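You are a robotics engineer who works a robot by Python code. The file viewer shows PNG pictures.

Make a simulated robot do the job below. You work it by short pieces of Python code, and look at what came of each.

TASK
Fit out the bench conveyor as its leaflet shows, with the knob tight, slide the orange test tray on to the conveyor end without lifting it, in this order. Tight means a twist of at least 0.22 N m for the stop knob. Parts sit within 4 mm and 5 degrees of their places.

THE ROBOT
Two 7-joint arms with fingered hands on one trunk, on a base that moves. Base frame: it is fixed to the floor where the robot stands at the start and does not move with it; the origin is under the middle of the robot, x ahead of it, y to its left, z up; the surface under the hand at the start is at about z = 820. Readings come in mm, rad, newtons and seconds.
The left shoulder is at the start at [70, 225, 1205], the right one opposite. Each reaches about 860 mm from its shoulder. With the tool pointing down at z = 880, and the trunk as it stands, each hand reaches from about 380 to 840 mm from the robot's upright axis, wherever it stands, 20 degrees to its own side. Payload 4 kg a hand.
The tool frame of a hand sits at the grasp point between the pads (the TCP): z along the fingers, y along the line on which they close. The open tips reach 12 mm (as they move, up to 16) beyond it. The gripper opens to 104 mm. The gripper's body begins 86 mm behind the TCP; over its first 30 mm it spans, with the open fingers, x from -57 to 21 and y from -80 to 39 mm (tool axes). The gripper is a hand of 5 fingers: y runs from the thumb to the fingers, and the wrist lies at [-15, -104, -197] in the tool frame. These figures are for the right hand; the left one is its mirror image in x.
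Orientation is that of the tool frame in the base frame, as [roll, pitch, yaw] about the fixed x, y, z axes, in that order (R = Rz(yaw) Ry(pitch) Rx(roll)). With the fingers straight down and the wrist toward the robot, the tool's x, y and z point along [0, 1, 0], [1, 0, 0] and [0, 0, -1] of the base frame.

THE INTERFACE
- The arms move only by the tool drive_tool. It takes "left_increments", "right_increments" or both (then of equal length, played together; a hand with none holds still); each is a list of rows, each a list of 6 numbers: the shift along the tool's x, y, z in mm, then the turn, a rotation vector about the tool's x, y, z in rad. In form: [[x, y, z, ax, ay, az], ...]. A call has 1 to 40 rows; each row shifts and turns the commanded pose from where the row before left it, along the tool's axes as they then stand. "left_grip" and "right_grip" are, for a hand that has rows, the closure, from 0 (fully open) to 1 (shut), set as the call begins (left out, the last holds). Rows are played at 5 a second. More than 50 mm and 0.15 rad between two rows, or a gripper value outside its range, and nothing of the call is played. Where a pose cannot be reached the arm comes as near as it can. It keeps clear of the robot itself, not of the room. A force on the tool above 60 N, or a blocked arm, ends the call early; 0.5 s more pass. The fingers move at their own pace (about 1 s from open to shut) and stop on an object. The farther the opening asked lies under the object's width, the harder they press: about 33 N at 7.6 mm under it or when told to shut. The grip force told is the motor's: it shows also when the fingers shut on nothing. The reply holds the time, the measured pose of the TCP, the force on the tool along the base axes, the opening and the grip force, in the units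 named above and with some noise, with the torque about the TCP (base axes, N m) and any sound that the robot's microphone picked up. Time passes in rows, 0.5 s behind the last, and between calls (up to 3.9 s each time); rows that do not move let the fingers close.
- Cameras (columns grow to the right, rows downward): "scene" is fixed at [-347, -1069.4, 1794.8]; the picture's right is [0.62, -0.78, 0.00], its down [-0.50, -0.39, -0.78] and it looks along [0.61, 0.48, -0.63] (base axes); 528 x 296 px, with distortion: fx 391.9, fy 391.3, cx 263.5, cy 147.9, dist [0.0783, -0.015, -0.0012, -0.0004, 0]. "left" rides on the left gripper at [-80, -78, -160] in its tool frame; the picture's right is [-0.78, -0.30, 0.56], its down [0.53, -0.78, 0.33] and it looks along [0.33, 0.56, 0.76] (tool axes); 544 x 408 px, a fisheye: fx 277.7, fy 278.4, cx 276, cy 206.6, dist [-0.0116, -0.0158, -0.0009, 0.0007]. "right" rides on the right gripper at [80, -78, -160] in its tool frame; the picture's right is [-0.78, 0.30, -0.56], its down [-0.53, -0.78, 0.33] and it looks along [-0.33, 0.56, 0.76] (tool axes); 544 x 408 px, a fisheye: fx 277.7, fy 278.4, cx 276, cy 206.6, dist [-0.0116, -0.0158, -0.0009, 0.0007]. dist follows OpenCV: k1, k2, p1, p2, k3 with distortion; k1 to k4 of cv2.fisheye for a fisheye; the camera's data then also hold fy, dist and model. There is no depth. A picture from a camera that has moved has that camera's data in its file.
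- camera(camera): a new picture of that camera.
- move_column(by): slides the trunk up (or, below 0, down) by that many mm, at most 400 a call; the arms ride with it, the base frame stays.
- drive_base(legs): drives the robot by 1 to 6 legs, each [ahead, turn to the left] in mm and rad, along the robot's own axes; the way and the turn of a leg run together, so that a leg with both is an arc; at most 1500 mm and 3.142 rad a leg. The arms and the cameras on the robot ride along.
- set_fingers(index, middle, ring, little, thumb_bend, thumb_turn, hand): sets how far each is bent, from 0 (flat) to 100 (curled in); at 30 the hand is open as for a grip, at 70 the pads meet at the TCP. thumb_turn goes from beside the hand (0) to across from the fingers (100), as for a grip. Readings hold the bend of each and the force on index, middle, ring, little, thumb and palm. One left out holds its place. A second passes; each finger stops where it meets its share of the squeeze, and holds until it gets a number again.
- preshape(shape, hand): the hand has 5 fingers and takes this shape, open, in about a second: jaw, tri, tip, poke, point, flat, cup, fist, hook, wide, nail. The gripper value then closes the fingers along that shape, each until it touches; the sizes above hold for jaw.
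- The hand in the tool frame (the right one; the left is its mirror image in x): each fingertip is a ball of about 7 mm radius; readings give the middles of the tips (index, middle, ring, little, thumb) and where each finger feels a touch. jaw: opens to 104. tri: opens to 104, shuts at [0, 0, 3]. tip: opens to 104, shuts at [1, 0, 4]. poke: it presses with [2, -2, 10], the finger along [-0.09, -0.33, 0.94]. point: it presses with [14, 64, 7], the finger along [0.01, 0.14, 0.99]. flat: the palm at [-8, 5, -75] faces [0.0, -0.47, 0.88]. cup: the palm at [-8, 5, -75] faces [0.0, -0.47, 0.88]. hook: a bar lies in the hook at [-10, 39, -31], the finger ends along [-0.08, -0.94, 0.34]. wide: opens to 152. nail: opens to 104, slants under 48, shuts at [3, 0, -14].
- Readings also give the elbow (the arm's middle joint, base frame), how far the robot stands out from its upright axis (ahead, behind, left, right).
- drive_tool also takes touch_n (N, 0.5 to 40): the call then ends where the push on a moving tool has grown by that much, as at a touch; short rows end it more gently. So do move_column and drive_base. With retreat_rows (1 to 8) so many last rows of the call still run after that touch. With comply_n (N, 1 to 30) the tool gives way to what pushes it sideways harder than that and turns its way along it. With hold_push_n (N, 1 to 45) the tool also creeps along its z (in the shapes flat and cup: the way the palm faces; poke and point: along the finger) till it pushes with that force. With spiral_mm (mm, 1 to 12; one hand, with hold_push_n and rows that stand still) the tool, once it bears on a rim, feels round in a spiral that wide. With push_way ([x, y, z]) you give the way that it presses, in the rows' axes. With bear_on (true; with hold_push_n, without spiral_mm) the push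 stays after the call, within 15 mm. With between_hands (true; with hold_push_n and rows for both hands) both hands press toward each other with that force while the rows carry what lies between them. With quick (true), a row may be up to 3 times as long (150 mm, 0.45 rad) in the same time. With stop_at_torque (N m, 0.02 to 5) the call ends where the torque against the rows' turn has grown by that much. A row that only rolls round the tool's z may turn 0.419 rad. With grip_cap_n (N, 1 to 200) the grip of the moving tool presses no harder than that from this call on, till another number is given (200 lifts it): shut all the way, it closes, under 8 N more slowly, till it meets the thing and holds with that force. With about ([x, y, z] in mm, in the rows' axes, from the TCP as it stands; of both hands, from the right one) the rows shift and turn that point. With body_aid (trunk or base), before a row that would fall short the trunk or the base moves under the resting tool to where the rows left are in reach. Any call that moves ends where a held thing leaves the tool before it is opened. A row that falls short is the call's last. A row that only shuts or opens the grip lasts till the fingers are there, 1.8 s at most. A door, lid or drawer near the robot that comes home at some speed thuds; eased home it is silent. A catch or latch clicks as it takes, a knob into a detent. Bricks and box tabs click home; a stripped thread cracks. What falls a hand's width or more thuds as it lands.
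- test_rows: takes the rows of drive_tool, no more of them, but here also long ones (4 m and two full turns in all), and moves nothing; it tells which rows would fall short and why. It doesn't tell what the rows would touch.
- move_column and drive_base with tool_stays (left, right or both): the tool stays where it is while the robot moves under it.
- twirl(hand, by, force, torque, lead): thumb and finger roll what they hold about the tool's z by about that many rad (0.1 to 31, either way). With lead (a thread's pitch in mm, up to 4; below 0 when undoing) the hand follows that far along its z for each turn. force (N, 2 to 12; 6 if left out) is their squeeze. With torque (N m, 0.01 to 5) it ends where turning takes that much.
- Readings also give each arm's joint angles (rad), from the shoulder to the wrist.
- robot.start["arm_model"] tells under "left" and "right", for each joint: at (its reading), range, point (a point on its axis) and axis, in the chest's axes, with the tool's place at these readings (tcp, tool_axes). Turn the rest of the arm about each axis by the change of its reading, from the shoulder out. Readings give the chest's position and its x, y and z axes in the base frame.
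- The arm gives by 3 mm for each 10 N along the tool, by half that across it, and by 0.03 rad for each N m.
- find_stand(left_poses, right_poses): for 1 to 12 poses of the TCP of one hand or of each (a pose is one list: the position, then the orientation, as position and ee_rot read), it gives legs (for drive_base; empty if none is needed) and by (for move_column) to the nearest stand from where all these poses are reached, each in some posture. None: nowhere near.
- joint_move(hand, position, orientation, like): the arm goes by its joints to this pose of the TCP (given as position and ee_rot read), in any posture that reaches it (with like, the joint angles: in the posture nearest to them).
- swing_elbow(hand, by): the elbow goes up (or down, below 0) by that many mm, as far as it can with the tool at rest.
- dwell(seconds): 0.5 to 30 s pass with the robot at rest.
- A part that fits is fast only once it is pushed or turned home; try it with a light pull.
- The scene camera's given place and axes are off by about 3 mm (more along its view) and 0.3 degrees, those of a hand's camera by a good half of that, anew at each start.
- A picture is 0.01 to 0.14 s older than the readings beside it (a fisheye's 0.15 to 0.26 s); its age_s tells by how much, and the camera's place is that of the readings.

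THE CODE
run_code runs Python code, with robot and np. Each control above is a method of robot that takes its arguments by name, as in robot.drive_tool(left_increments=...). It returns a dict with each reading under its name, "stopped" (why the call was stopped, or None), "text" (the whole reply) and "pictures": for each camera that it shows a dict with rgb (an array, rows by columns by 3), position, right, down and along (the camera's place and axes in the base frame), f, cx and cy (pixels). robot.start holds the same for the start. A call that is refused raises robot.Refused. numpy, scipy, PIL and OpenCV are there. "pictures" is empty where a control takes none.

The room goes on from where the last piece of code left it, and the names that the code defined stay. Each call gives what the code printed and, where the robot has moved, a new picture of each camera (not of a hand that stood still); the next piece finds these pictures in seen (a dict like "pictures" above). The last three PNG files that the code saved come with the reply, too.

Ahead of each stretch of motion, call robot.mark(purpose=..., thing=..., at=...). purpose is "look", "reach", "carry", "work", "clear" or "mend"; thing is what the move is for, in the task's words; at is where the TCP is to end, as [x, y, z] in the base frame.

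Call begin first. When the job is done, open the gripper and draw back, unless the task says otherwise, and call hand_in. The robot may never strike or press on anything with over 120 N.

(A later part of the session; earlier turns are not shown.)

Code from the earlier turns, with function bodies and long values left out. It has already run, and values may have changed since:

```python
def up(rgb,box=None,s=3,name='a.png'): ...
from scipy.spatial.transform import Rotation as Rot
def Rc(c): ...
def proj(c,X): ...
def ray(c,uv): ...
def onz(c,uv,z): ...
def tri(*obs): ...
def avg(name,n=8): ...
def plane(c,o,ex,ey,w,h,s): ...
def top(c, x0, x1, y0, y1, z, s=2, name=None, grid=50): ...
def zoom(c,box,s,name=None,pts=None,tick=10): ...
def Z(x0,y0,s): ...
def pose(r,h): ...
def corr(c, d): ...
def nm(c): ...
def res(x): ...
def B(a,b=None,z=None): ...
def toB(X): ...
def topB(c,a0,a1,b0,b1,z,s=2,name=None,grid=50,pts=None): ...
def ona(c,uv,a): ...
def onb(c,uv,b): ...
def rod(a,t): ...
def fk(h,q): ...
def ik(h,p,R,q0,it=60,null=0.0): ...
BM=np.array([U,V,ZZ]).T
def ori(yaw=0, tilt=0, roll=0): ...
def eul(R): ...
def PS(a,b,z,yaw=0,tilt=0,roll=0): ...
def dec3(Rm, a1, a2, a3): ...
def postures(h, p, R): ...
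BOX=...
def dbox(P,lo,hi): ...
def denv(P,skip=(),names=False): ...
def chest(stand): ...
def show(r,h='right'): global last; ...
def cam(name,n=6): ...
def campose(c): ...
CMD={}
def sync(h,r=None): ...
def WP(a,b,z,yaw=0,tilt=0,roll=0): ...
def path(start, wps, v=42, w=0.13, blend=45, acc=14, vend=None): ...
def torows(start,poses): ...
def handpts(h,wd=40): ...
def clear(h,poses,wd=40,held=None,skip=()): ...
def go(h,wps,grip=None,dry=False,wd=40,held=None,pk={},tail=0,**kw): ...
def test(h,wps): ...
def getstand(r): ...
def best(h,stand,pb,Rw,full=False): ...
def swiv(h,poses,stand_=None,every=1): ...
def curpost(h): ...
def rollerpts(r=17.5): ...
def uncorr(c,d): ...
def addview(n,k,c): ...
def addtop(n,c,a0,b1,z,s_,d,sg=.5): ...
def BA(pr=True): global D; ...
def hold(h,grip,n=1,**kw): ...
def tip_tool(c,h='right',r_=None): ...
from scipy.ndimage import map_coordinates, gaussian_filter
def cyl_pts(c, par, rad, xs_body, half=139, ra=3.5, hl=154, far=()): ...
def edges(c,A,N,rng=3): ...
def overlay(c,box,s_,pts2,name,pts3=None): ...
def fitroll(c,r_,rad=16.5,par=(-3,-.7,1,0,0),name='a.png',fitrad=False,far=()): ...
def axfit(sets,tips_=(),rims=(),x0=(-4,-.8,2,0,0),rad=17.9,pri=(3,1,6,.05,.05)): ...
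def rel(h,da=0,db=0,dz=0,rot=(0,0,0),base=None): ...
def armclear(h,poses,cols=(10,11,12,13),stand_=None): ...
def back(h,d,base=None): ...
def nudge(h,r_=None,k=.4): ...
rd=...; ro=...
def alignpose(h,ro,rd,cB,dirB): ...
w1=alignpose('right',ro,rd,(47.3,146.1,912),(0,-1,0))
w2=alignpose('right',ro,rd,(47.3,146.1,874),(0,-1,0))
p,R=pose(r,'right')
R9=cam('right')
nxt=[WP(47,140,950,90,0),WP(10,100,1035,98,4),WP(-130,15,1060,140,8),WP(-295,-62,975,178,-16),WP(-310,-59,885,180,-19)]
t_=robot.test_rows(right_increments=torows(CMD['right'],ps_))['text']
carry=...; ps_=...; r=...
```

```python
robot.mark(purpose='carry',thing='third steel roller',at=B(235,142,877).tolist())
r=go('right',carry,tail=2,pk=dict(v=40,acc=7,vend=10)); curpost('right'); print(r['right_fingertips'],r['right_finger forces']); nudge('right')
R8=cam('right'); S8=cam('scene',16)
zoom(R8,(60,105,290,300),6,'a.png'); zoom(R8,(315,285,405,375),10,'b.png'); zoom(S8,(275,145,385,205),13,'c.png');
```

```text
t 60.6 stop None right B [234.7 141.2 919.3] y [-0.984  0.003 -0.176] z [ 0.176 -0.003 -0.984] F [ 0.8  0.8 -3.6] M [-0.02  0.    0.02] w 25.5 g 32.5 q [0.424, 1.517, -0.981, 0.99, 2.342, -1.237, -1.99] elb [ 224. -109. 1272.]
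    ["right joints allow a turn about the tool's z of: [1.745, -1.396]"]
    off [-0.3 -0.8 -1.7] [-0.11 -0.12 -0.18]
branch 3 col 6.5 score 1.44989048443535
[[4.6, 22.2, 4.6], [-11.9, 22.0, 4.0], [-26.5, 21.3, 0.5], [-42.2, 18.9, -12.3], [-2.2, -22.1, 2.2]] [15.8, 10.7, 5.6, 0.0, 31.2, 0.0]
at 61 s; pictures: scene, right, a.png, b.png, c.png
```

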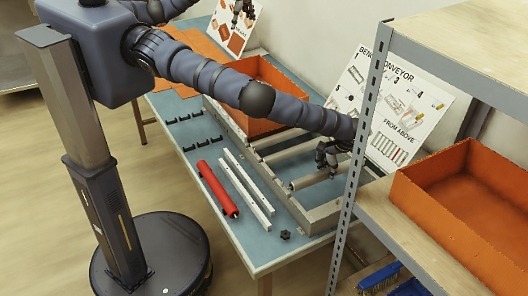

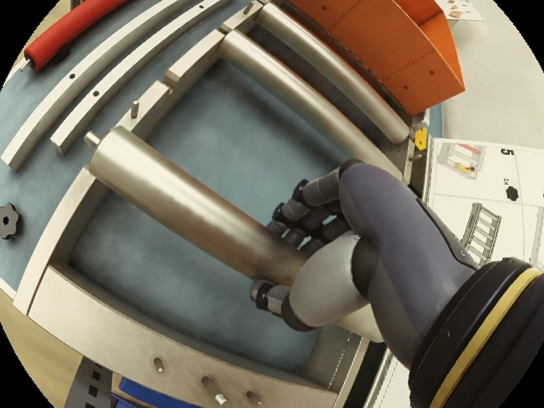

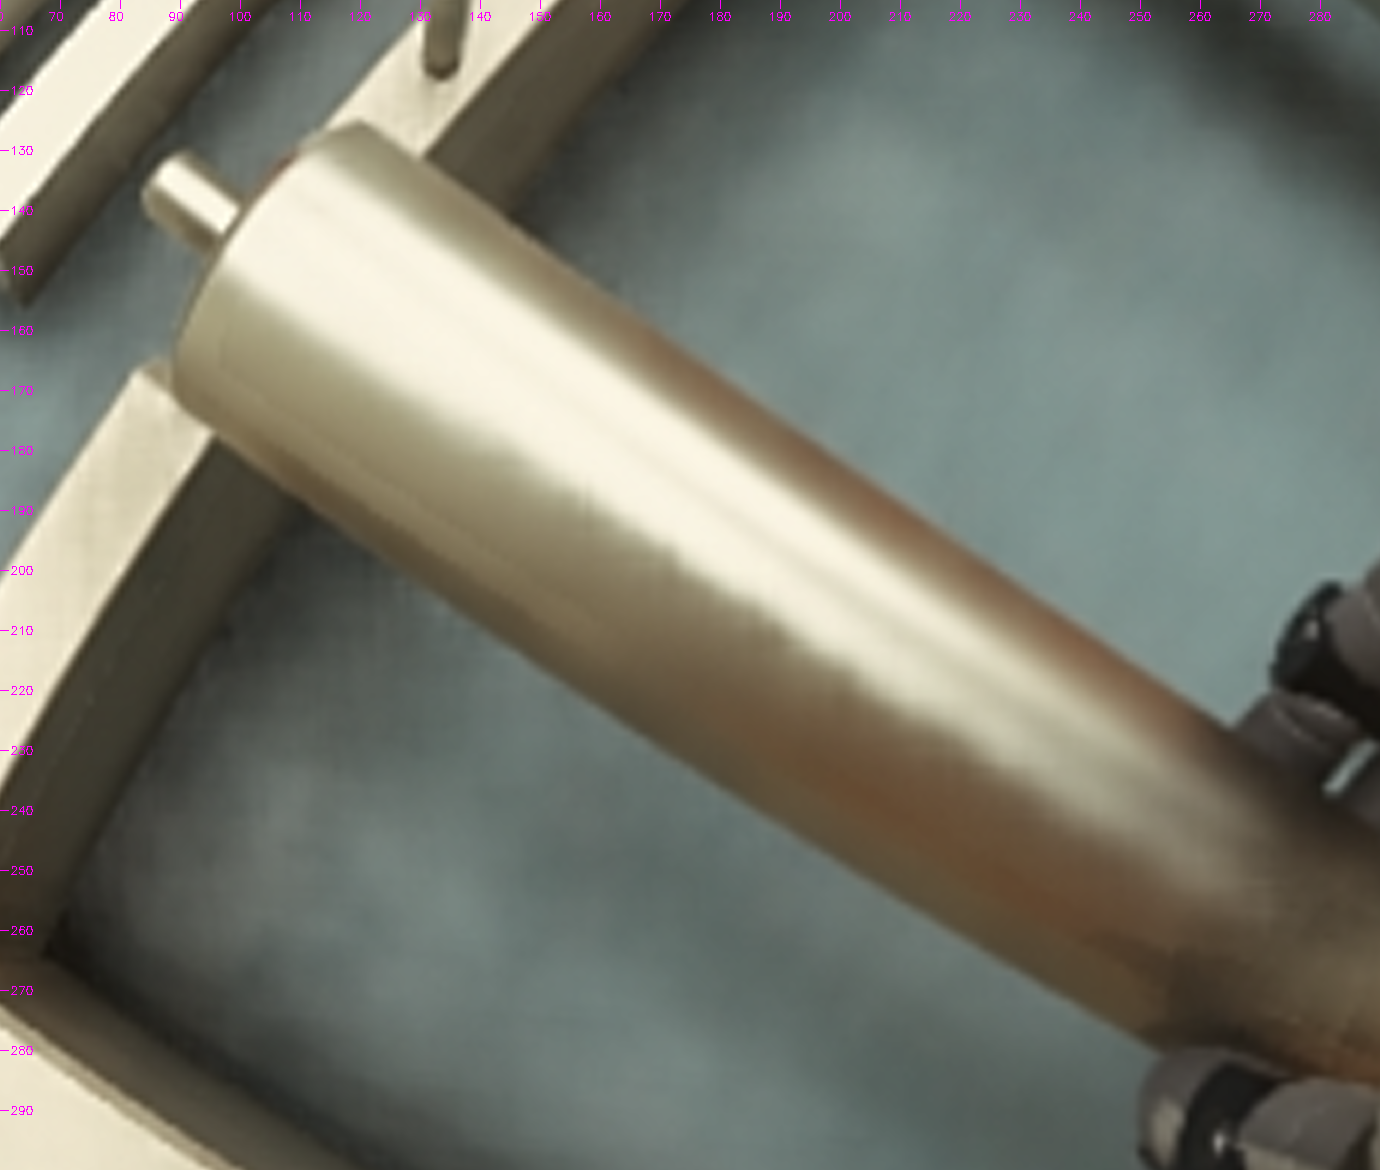

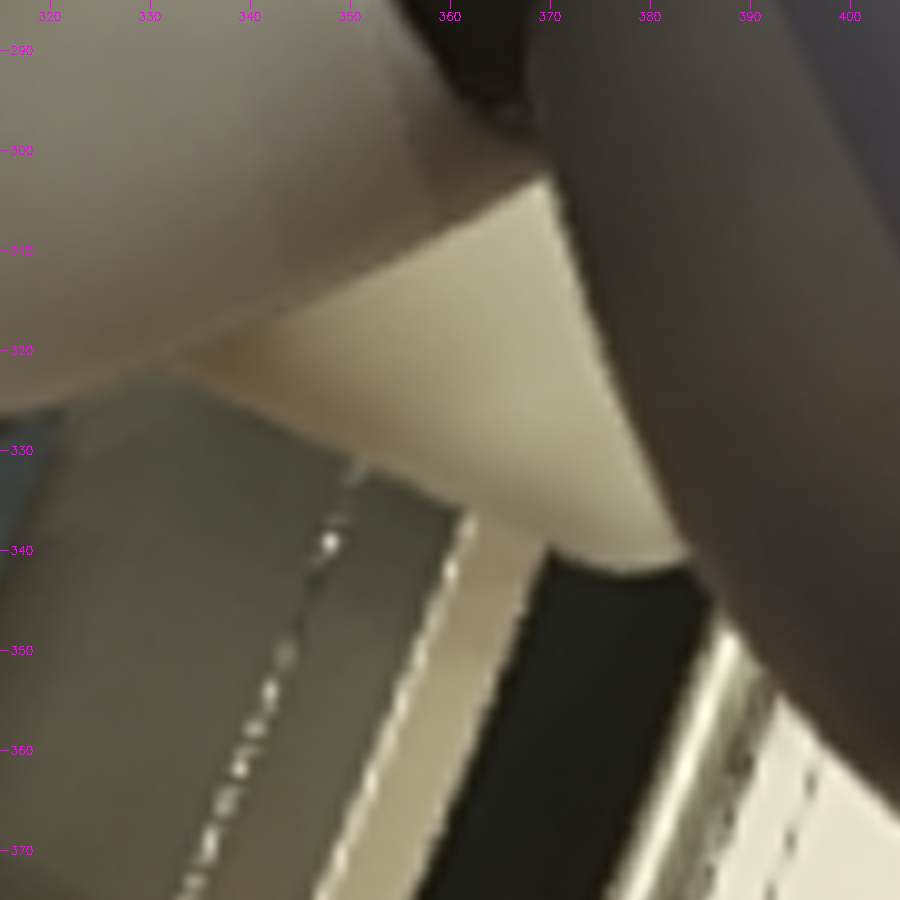

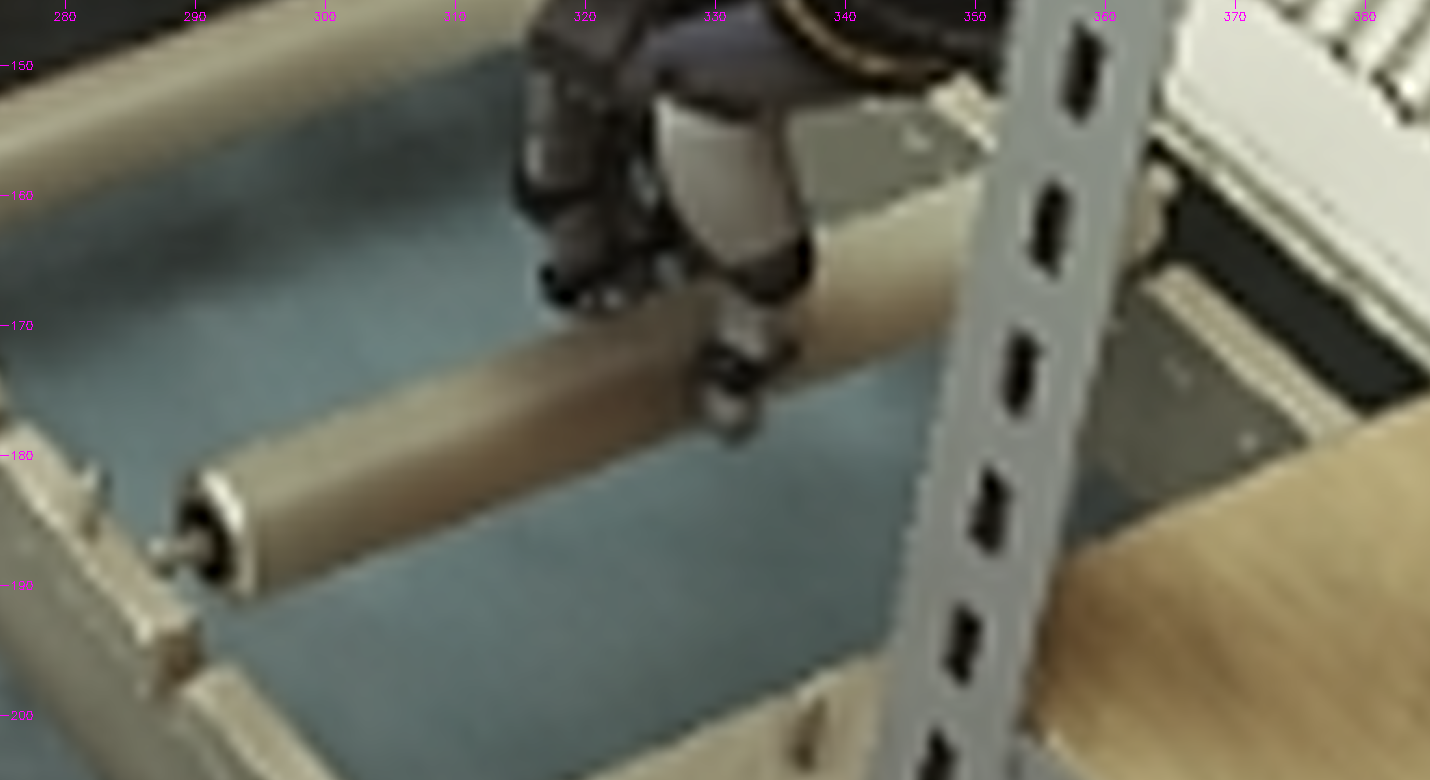

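```python
Rt=tip_tool(R8,'right',r); St=tip_tool(S8,'right',r); R10=R8
za=Z(60,105,6); zc=Z(315,285,10); zs=Z(275,145,13)
up_=[za(*q) for q in [(365,123),(428,158),(600,282),(800,426),(1000,568),(1220,720)]]
lo_=[za(*q) for q in [(215,435),(300,498),(500,638),(700,772),(900,900),(1100,1020)]]+[zc(*q) for q in [(200,385),(370,466),(470,510),(550,546)]]
sp=[zs(*q) for q in [(300,584),(450,528),(600,470),(800,395),(930,342),(260,447),(400,392),(520,345),(860,215),(950,182)]]
x,ro,rd=axfit([(Rt,up_+lo_,None,.4),(St,sp,None,1.3),(Rt,[za(188,150),za(240,200),za(148,212),za(200,250)],3.9,.5)],tips_=[(St,zs(160,555),154,.5)],
  rims=[(Rt,za(240,207),139,.6),(Rt,za(295,152),139,.6),(Rt,za(185,310),139,.6),(St,zs(1168,230),-139,2),(Rt,zc(660,571),-139,1)],x0=(-4,-1,2,0.02,0),pri=(3,1.5,6,.1,.1))
p,R=pose(r,'right'); print(toB(p+R@(ro+154*rd)).round(1),toB(p+R@(ro-154*rd)).round(1))
topB(R10,110,380,-40,60,890,5,'a.png',grid=10)
topB(R10,270,400,60,220,890,6,'b.png',grid=10)
topB(R10,150,380,-130,-30,847.6,6,'c.png',grid=10);
```

```text
fit [-4.565  1.011  1.483  0.014 -0.018] sd [0.528 0.35  0.799 0.004 0.008]
[-1.   1.4  1.7  1.5  1.1  1.   0.7  0.5 -0.2 -0.2  0.2  0.4  0.2  0.2
 -0.2 -0.3  0.5  0.8  0.8  1.1  0.6 -1.8 -1.3 -0.9 -0.2 -0.2  0.1 -1.6
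 -0.  -0.5 -0.5  0.1  0.6 -0.2 -0.2  0.1  0.6 -0.2  1.3 -0.1 -0.1 -0.2]
[231.   -8.2 920.2] [237.2 299.7 915. ]
at 61 s; pictures: a.png, b.png, c.png
```

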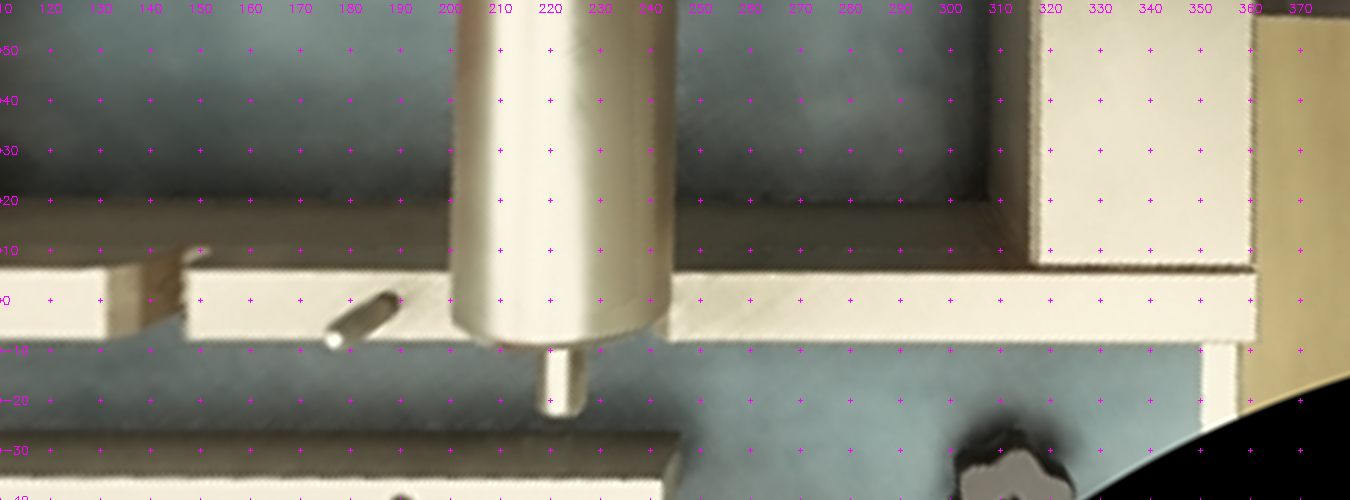

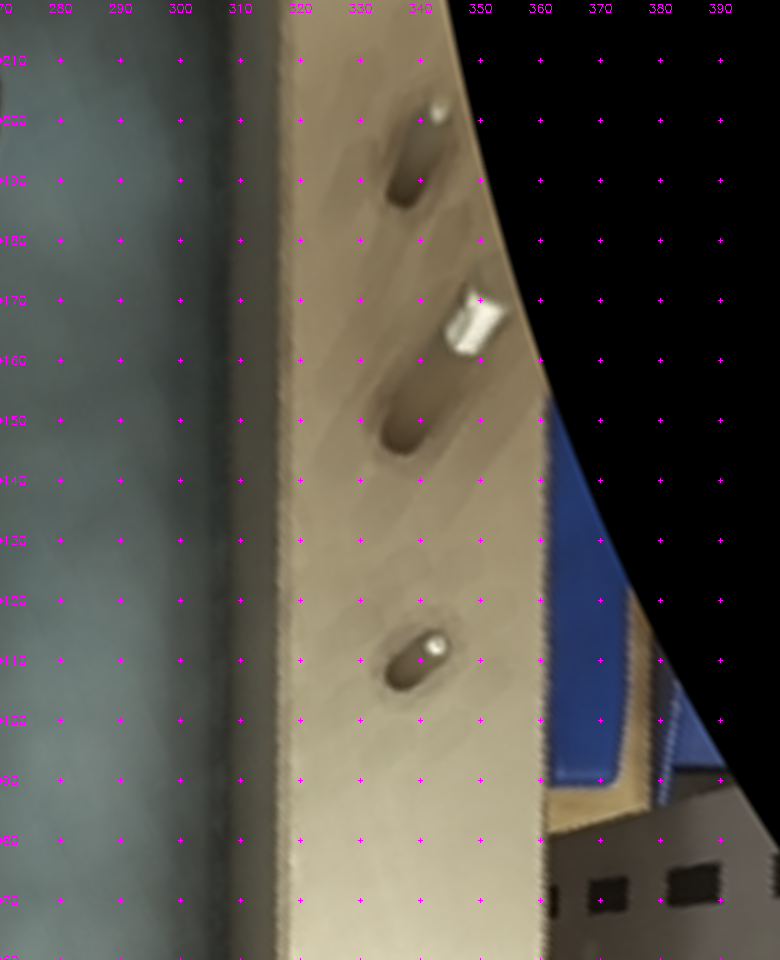

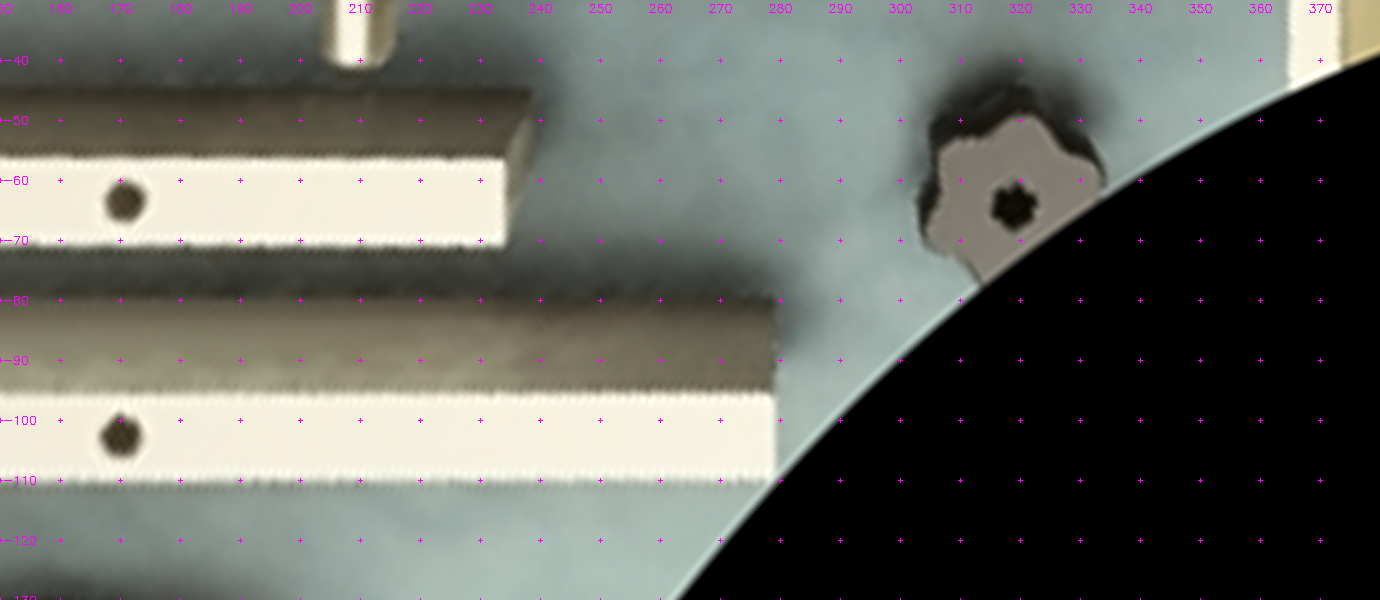

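```python
nudge('right',k=.4)
w1=alignpose('right',ro,rd,(235.3,146.3,910),(0,-1,0)); w2=alignpose('right',ro,rd,(235.3,146.3,873.5),(0,-1,0))
r=go('right',[w1,w2],touch_n=4,pk=dict(v=4.5,w=0.02,acc=3,blend=3))
p,R=pose(r,'right'); print(toB(p+R@(ro+154*rd)).round(1),toB(p+R@(ro-154*rd)).round(1))
R11=cam('right'); zoom(R11,(40,90,180,230),7,'a.png'); zoom(R11,(315,285,405,375),8,'b.png');
```

```text
t 63.3 stop stopped in row 11 (right hand): the force on the tool changed by as much as was asked; the commanded pose now lies on the row's line, as far along as the tool got right B [235.9 141.8 883.6] y [-0.985 -0.011 -0.174] z [ 0.173  0.019 -0.985] F [ 2.   0.3 -4.1] M [ 0.01 -0.02  0.01] w 25.4 g 32.9 q [0.398, 1.438, -0.983, 0.906, 2.342, -1.206, -2.068] elb [ 215. -104. 1250.]
    ["right joints allow a turn about the tool's z of: [1.396, -1.396]", "stopped in row 11 (right hand): the force on the tool changed by as much as was asked; the commanded pose now lies on the row's line, as far along as the tool got"]
[234.7  -7.6 881.6] [235.6 300.4 882.3]
at 63 s; pictures: scene, right, a.png, b.png
```

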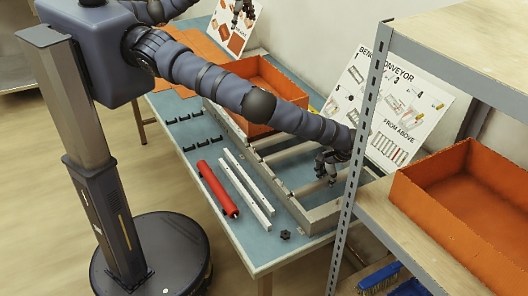

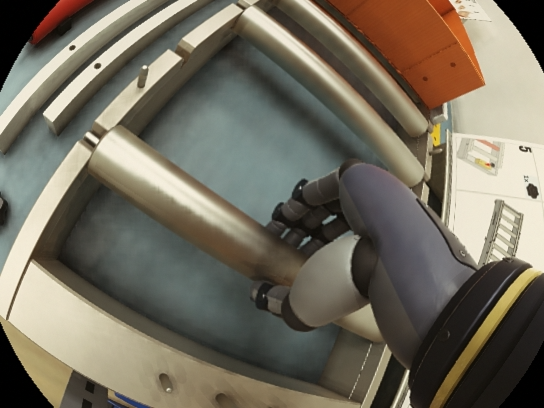

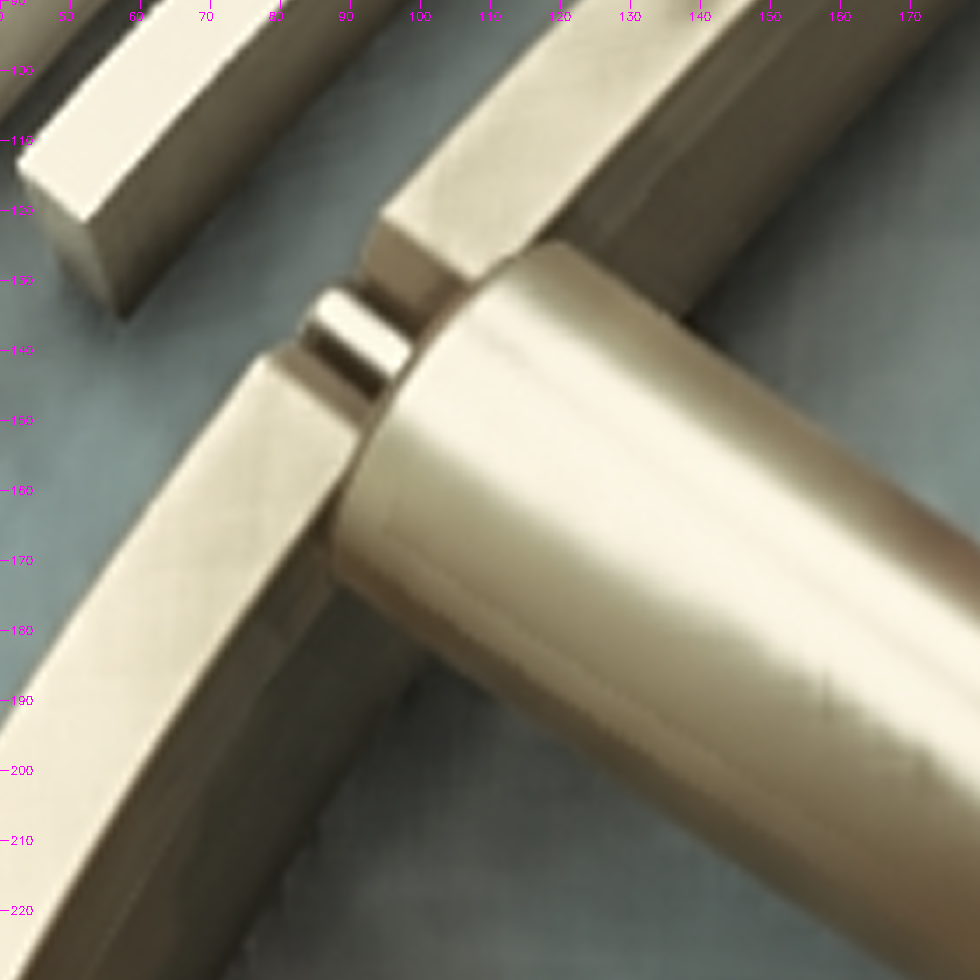

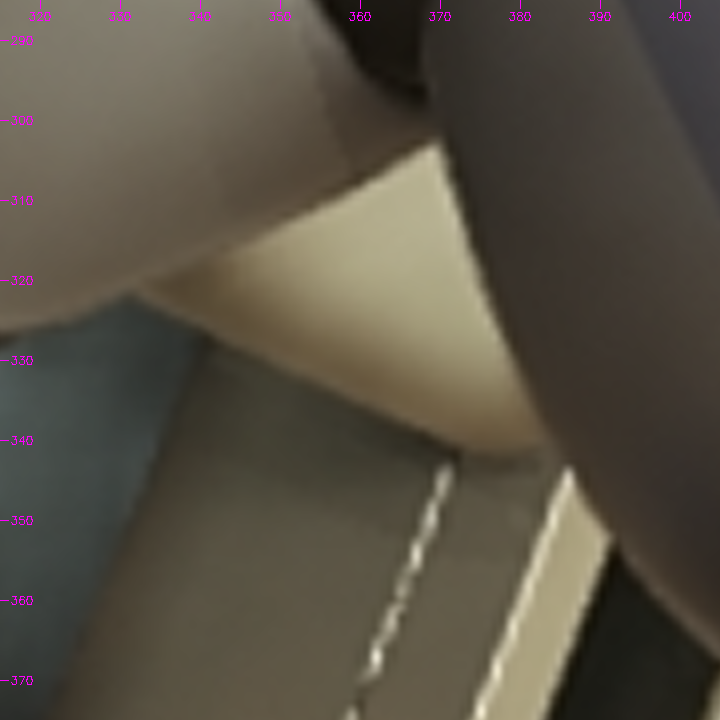

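```python
r=go('right',[rel('right',0.8,0,-8)],touch_n=6,pk=dict(v=2.5,acc=2))
p,R=pose(r,'right'); print(toB(p+R@(ro+154*rd)).round(1),toB(p+R@(ro-154*rd)).round(1))
BOX['rol4']=([217,7,860],[253,285,895])
nxt=[WP(235,140,950,90,-10),WP(170,20,990,125,0),WP(70,-150,945,175,-3),WP(51,-173,886,180,-5)]
ps_=go('right',nxt,dry=True,wd=50); print(armclear('right',ps_,cols=(5,7,9,11,12))); swiv('right',ps_+[WP(51,-173,845,180,-5)],every=3)
```

```text
t 65.2 stop stopped in row 5 (right hand): the force on the tool changed by as much as was asked; the commanded pose now lies on the row's line, as far along as the tool got right B [236.3 142.3 878.1] y [-0.985 -0.012 -0.174] z [ 0.173  0.019 -0.985] F [ 1.7  0.9 -0.8] M [0.01 0.02 0.08] w 25.2 g 33.0 q [0.398, 1.421, -0.979, 0.883, 2.337, -1.21, -2.077] elb [ 215.  -99. 1244.]
    ["right joints allow a turn about the tool's z of: [1.396, -1.396]", "stopped in row 5 (right hand): the force on the tool changed by as much as was asked; the commanded pose now lies on the row's line, as far along as the tool got"]
[235.3  -7.1 876.1] [235.9 300.9 876.8]
18 rows {('hand', 'rol4'): (4, 0)}
every row is in reach
right fingertips at the last pose, as now bent (base frame): [[269.0, -370.0, 880.0], [276.0, -354.0, 880.0], [281.0, -339.0, 884.0], [289.0, -326.0, 896.0], [312.0, -379.0, 884.0]]
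{5: (59, 'post', 1), 7: (58, 'post', 2), 9: (58, 'post', 2), 11: (60, 'post', 2), 12: (61, 'post', 0)}
 0 [236. 142. 887.] 595  2|....-#########++---...---++###++-... 3|....-#########++---------++++-++-...
 3 [220. 112. 959.] 557  0|+######+..........................-- 1|-...-##+..........................-- 2|-.......###++-............--+###++-- 3|-.......###++-..................----
 6 [182.  43. 982.] 507  0|#########++-.....................-++ 1|...-+####++-........................ 2|+++-.....++-...............-++####++ 3|...-.....++-...............-++++-...
 9 [142. -28. 977.] 435  0|+########+-......................--+ 1|..-+#####+-......................--. 2|++-......--...............-+######++ 3|..-......--...............-+#####+-.
12 [100. -99. 958.] 350  0|+########+-.......................-- 1|.-+######+-.......................-. 2|++-......--.............-+######++++ 3|.--......--.............-+######++-.
15 [  59. -163.  912.] 290  0|+++++++-..........................-- 1|+++++++-..........................-- 2|..-+.....--..............--+++---... 3|..-+.....--..............--+++---...
18 [  51. -173.  845.] 325  0|...-#............................... 1|...-#............................... 2|......--+++-..............-++-...... 3|......--+++-..............-++-......
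at 65 s; pictures: scene, right
```

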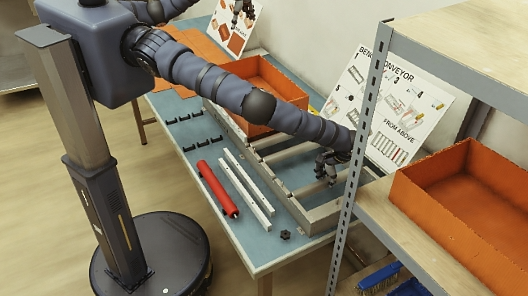

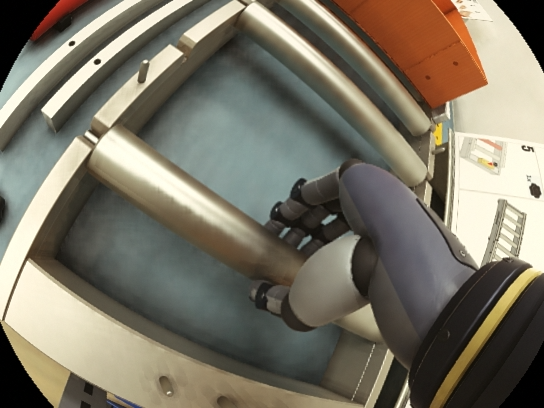

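```python
nxt=[WP(235,140,950,90,-10),WP(170,20,990,125,0),WP(70,-150,945,175,2),WP(51,-173,886,180,0)]
ps_=path(CMD['right'],nxt); t_=robot.test_rows(right_increments=torows(CMD['right'],ps_+[WP(51,-173,865,180,0),WP(51,-173,844,180,0)]))['text']; print(t_)
if 'every row' in t_:
    robot.mark(purpose='clear',thing='third steel roller',at=B(235,140,950).tolist())
    r=hold('right',0.52,1); nudge('right')
    robot.mark(purpose='reach',thing='red roller',at=B(51,-173,845).tolist())
    r=go('right',nxt,tail=1); curpost('right'); nudge('right')
    R12=cam('right')
    topB(R12,-130,350,-220,0,847,3,'a.png',grid=25,pts=[(-106.8,-172.5),(200.2,-173.4)])
```

```text
every row is in reach
right fingertips at the last pose, as now bent (base frame): [[269.0, -370.0, 839.0], [275.0, -353.0, 840.0], [281.0, -339.0, 844.0], [290.0, -326.0, 856.0], [312.0, -379.0, 841.0]]
t 66.4 stop None right B [236.4 142.4 877.8] y [-0.985 -0.015 -0.175] z [ 0.174  0.02  -0.984] F [-0.6 -0.6 -0.4] M [ 0.02 -0.01 -0.02] w 50.0 g 0.1 q [0.4, 1.415, -0.977, 0.878, 2.334, -1.213, -2.079] elb [ 212.  -99. 1242.]
    ["right joints allow a turn about the tool's z of: [1.396, -1.396]"]
    tips [[6.7, 31.8, 3.9], [-11.0, 32.3, 3.4], [-28.1, 32.4, -0.2], [-42.4, 35.4, -12.2], [0.0, -33.9, 2.9]] ff [0.0, 0.0, 0.0, 0.0, 0.0, 0.0]
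t 70.5 stop None right B [  50.7 -173.6  886.4] y [ 0.004 -1.    -0.004] z [ 0.001  0.004 -1.   ] F [-0.   0.1  0.7] M [-0.    0.01 -0.01] w 49.4 g 0.1 q [0.159, 1.681, -1.206, 2.274, 1.546, -1.056, -2.26] elb [ 230. -131. 1319.]
    ["right joints allow a turn about the tool's z of: [2.269, -1.222]"]
    off [-0.3 -0.6  0.4] [ 0.21 -0.06  0.24]
branch 1 col 4.5 score 0.8313304148718034
at 71 s; pictures: scene, right, a.png
```

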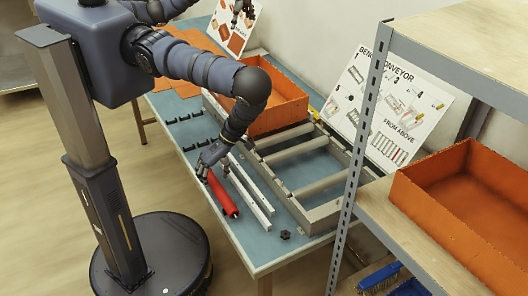

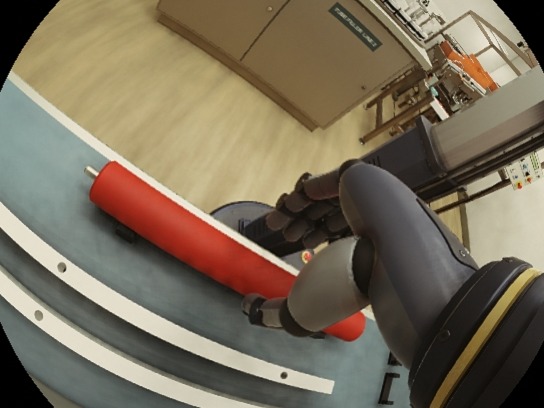

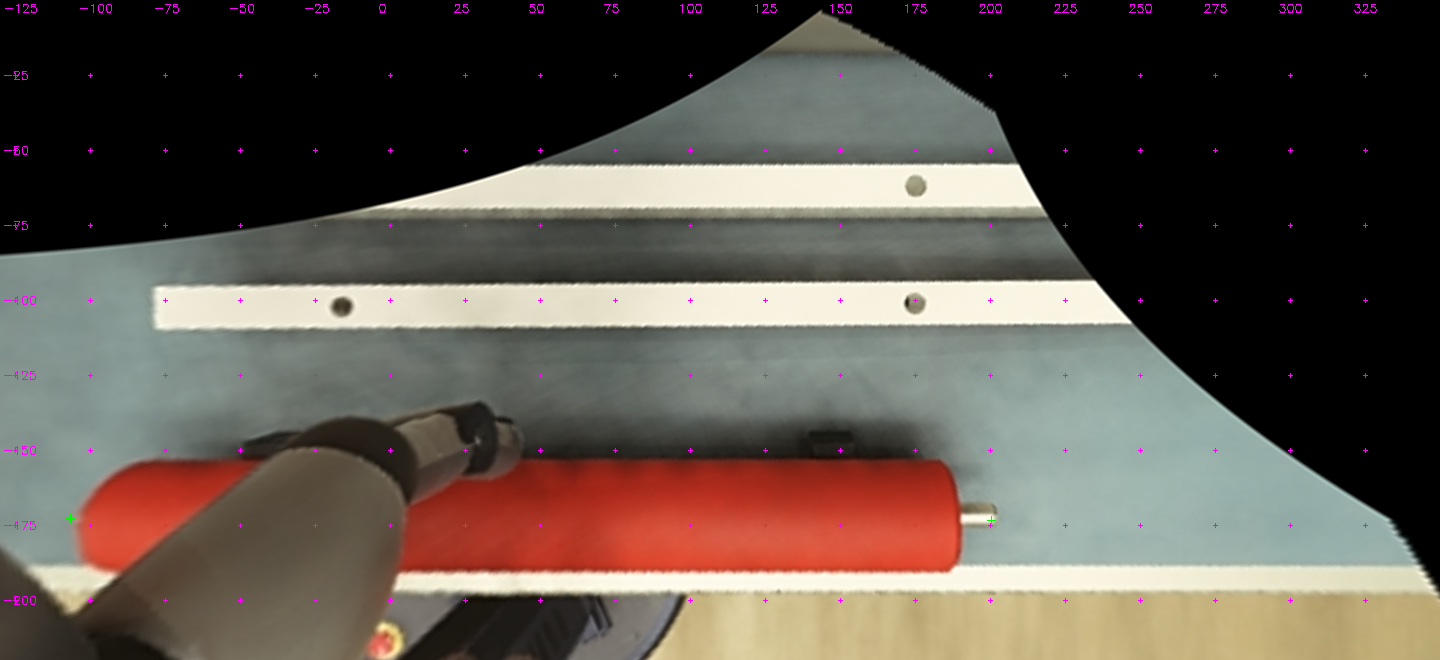

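```python
r=go('right',[WP(52,-172.5,844.5,180,0)],touch_n=8,pk=dict(v=12,acc=8))
if not r['stopped']:
    nudge('right'); r=hold('right',1.0,2); nudge('right')
    R7=cam('right'); par0,_,_=fitroll(R7,r,rad=17.9,par=(-4,-1.,-1,0.,0.))
    carry=[WP(54,-168,925,180,2),WP(110,-40,975,145,5),WP(141,125,975,91,0),WP(141,142,955,90,0),WP(141,142,919,90,0)]
    ps_=go('right',carry,dry=True,wd=33,held=rollerpts(18)); print(armclear('right',ps_,cols=(5,7,9,11,12)))
```

```text
t 72.5 stop None right B [  52.9 -172.8  845.4] y [ 0.004 -1.    -0.004] z [-0.     0.004 -1.   ] F [ 0.5 -0.5  0.8] M [0.   0.   0.01] w 49.4 g 0.1 q [0.131, 1.566, -1.225, 2.162, 1.489, -1.042, -2.265] elb [ 229. -124. 1285.]
    ["right joints allow a turn about the tool's z of: [1.222, -1.745]"]
    off [ 0.9 -0.3  0.9] [0.21 0.   0.24]
t 74.3 stop None right B [  53.3 -173.   845.1] y [ 0.006 -1.    -0.004] z [-0.003  0.004 -1.   ] F [ 0.3 -1.4  1.4] M [0.06 0.04 0.27] w 23.6 g 33.3 q [0.129, 1.566, -1.225, 2.161, 1.489, -1.04, -2.269] elb [ 229. -124. 1285.]
    ["right joints allow a turn about the tool's z of: [1.222, -1.745]"]
    tips [[5.5, 21.2, 4.1], [-11.4, 22.0, 3.7], [-26.7, 20.9, 0.2], [-42.8, 17.5, -11.8], [-0.1, -23.2, 3.0]] ff [16.8, 10.3, 5.5, 1.3, 32.3, 0.0]
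roller in tool: xc -7.3 y0 -2.7 z0 1.9 sy 0.0032 sz -0.0050 r 17.90 cost 8.1
  ends B [ 200.  -169.8  843.5] [-108.  -170.8  842.9]
18 rows {('hand', 'table'): (23, 0), ('held', 'table'): (15, 0), ('held', 'near'): (12, 17), ('held', 'far'): (16, 17), ('held', 'leaf'): (18, 17)}
every row is in reach
right fingertips at the last pose, as now bent (base frame): [[552.0, -554.0, 913.0], [567.0, -560.0, 913.0], [582.0, -567.0, 917.0], [595.0, -576.0, 929.0], [540.0, -597.0, 914.0]]
{5: (106, 'tray', 0), 7: (105, 'post', 14), 9: (106, 'post', 14), 11: (106, 'tray', 0), 12: (106, 'tray', 0)}
at 74 s; pictures: scene, right, a.png
```

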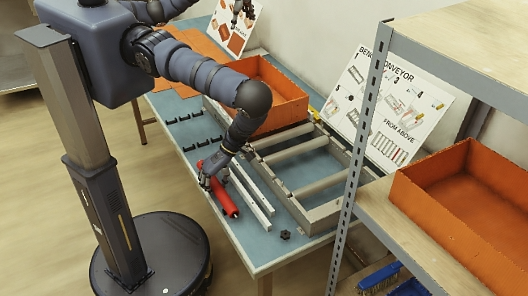

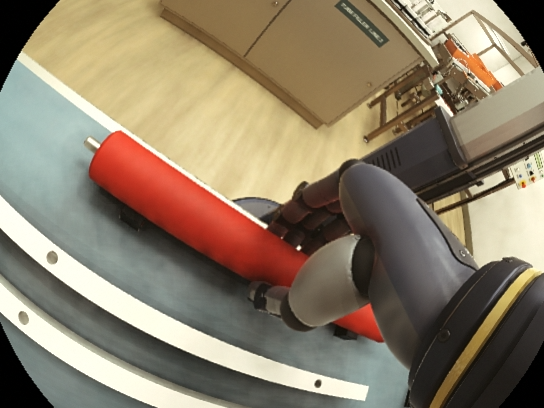

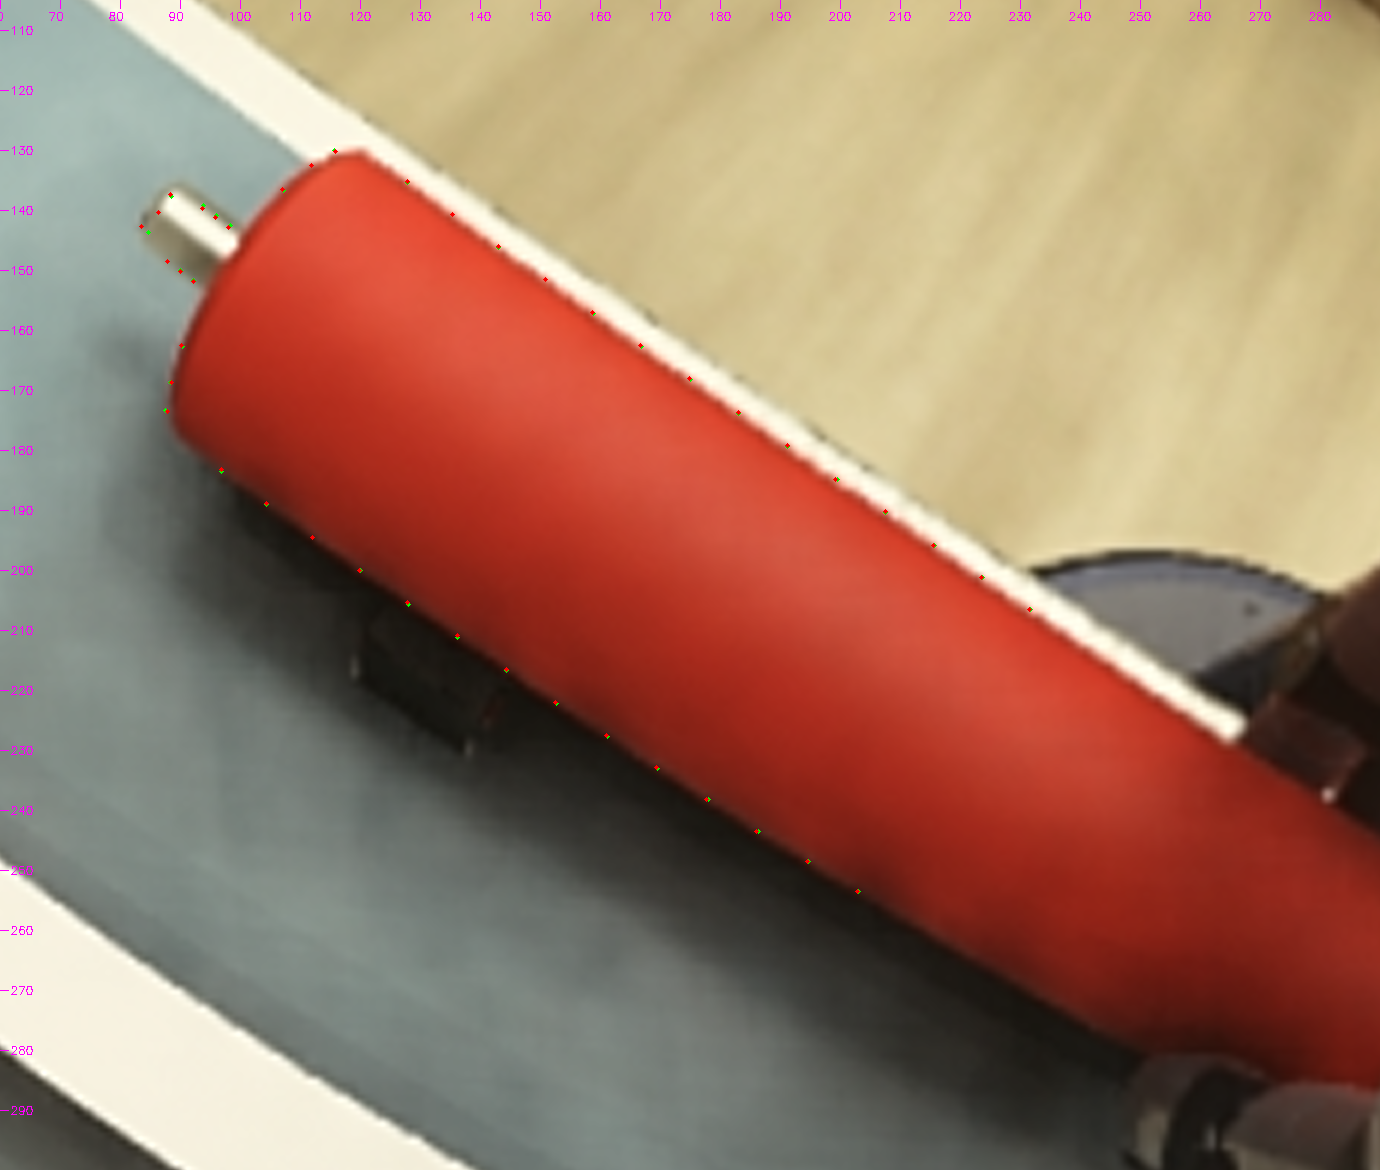

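```python
carry=[WP(54,-168,925,180,2),WP(110,-40,975,145,5),WP(141,122,975,91.5,0),WP(141,139,955,91.5,0),WP(141,139,921,91.5,0)]
robot.mark(purpose='carry',thing='red roller',at=B(141,139,877).tolist())
r=go('right',carry,tail=2,pk=dict(v=40,acc=9,vend=10)); curpost('right'); print(r['right_fingertips'],r['right_finger forces']); nudge('right')
R13=cam('right'); S13=cam('scene',16)
def redfit(pairs,x0):
    # outline points of the red roller from colour, away from the hand and the ends
    sets=[]; x=np.array(x0,float)
    for it in range(3):
        sets=[]
        for c,xs,rng,sg in pairs:
            rgb=c['rgb'].astype(float); red=gaussian_filter((rgb[...,0]-1.35*rgb[...,1]-5)/(rgb[...,0]+20),.5); c2=dict(c); c2['rgb']=np.dstack([np.clip(red,-.1,.35)*300]*3)
            A,N=cyl_pts(c,x,17.9,xs); n=len(xs); idx=list(range(2*n)); e,nn,g=edges(c2,A[idx],N[idx],rng if it==0 else rng/2)
            sets.append((c,e[g>12],None,sg))
            if sg<1:
                e2,_,g2=edges(c2,A[2*n+6:2*n+12],N[2*n+6:2*n+12],5); rims=[(c,q,139,.6) for q in e2[g2>12][1:-1]]
        x,o,d=axfit(sets,rims=rims,x0=x0,pri=(3,1.5,6,.1,.1))
    return x,o,d,sets
Rt=tip_tool(R13,'right',r); St=tip_tool(S13,'right',r)
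zoom(R13,(60,105,290,300),6,'a.png'); zoom(R13,(315,285,405,375),10,'b.png'); zoom(S13,(260,130,365,185),13,'c.png');
```

```text
t 78.8 stop None right B [143.5 139.  918.6] y [-1.    -0.021  0.001] z [-0.    -0.006 -1.   ] F [-0.2  0.5 -4.3] M [-0.01 -0.02  0.  ] w 23.0 g 32.8 q [0.393, 1.515, -0.958, 1.178, 2.468, -1.175, -1.941] elb [ 221. -111. 1275.]
    ["right joints allow a turn about the tool's z of: [1.745, -1.571]"]
    off [ 2.5  0.  -2.4] [-0.34  0.03 -0.31]
branch 3 col 6.5 score 1.421587468704487
[[6.6, 20.9, 3.2], [-11.4, 22.0, 3.7], [-27.8, 20.7, -0.1], [-42.1, 15.3, -12.1], [-0.1, -23.2, 3.0]] [17.1, 10.6, 4.4, 0.8, 33.2, 0.1]
at 79 s; pictures: scene, right, a.png, b.png, c.png
```

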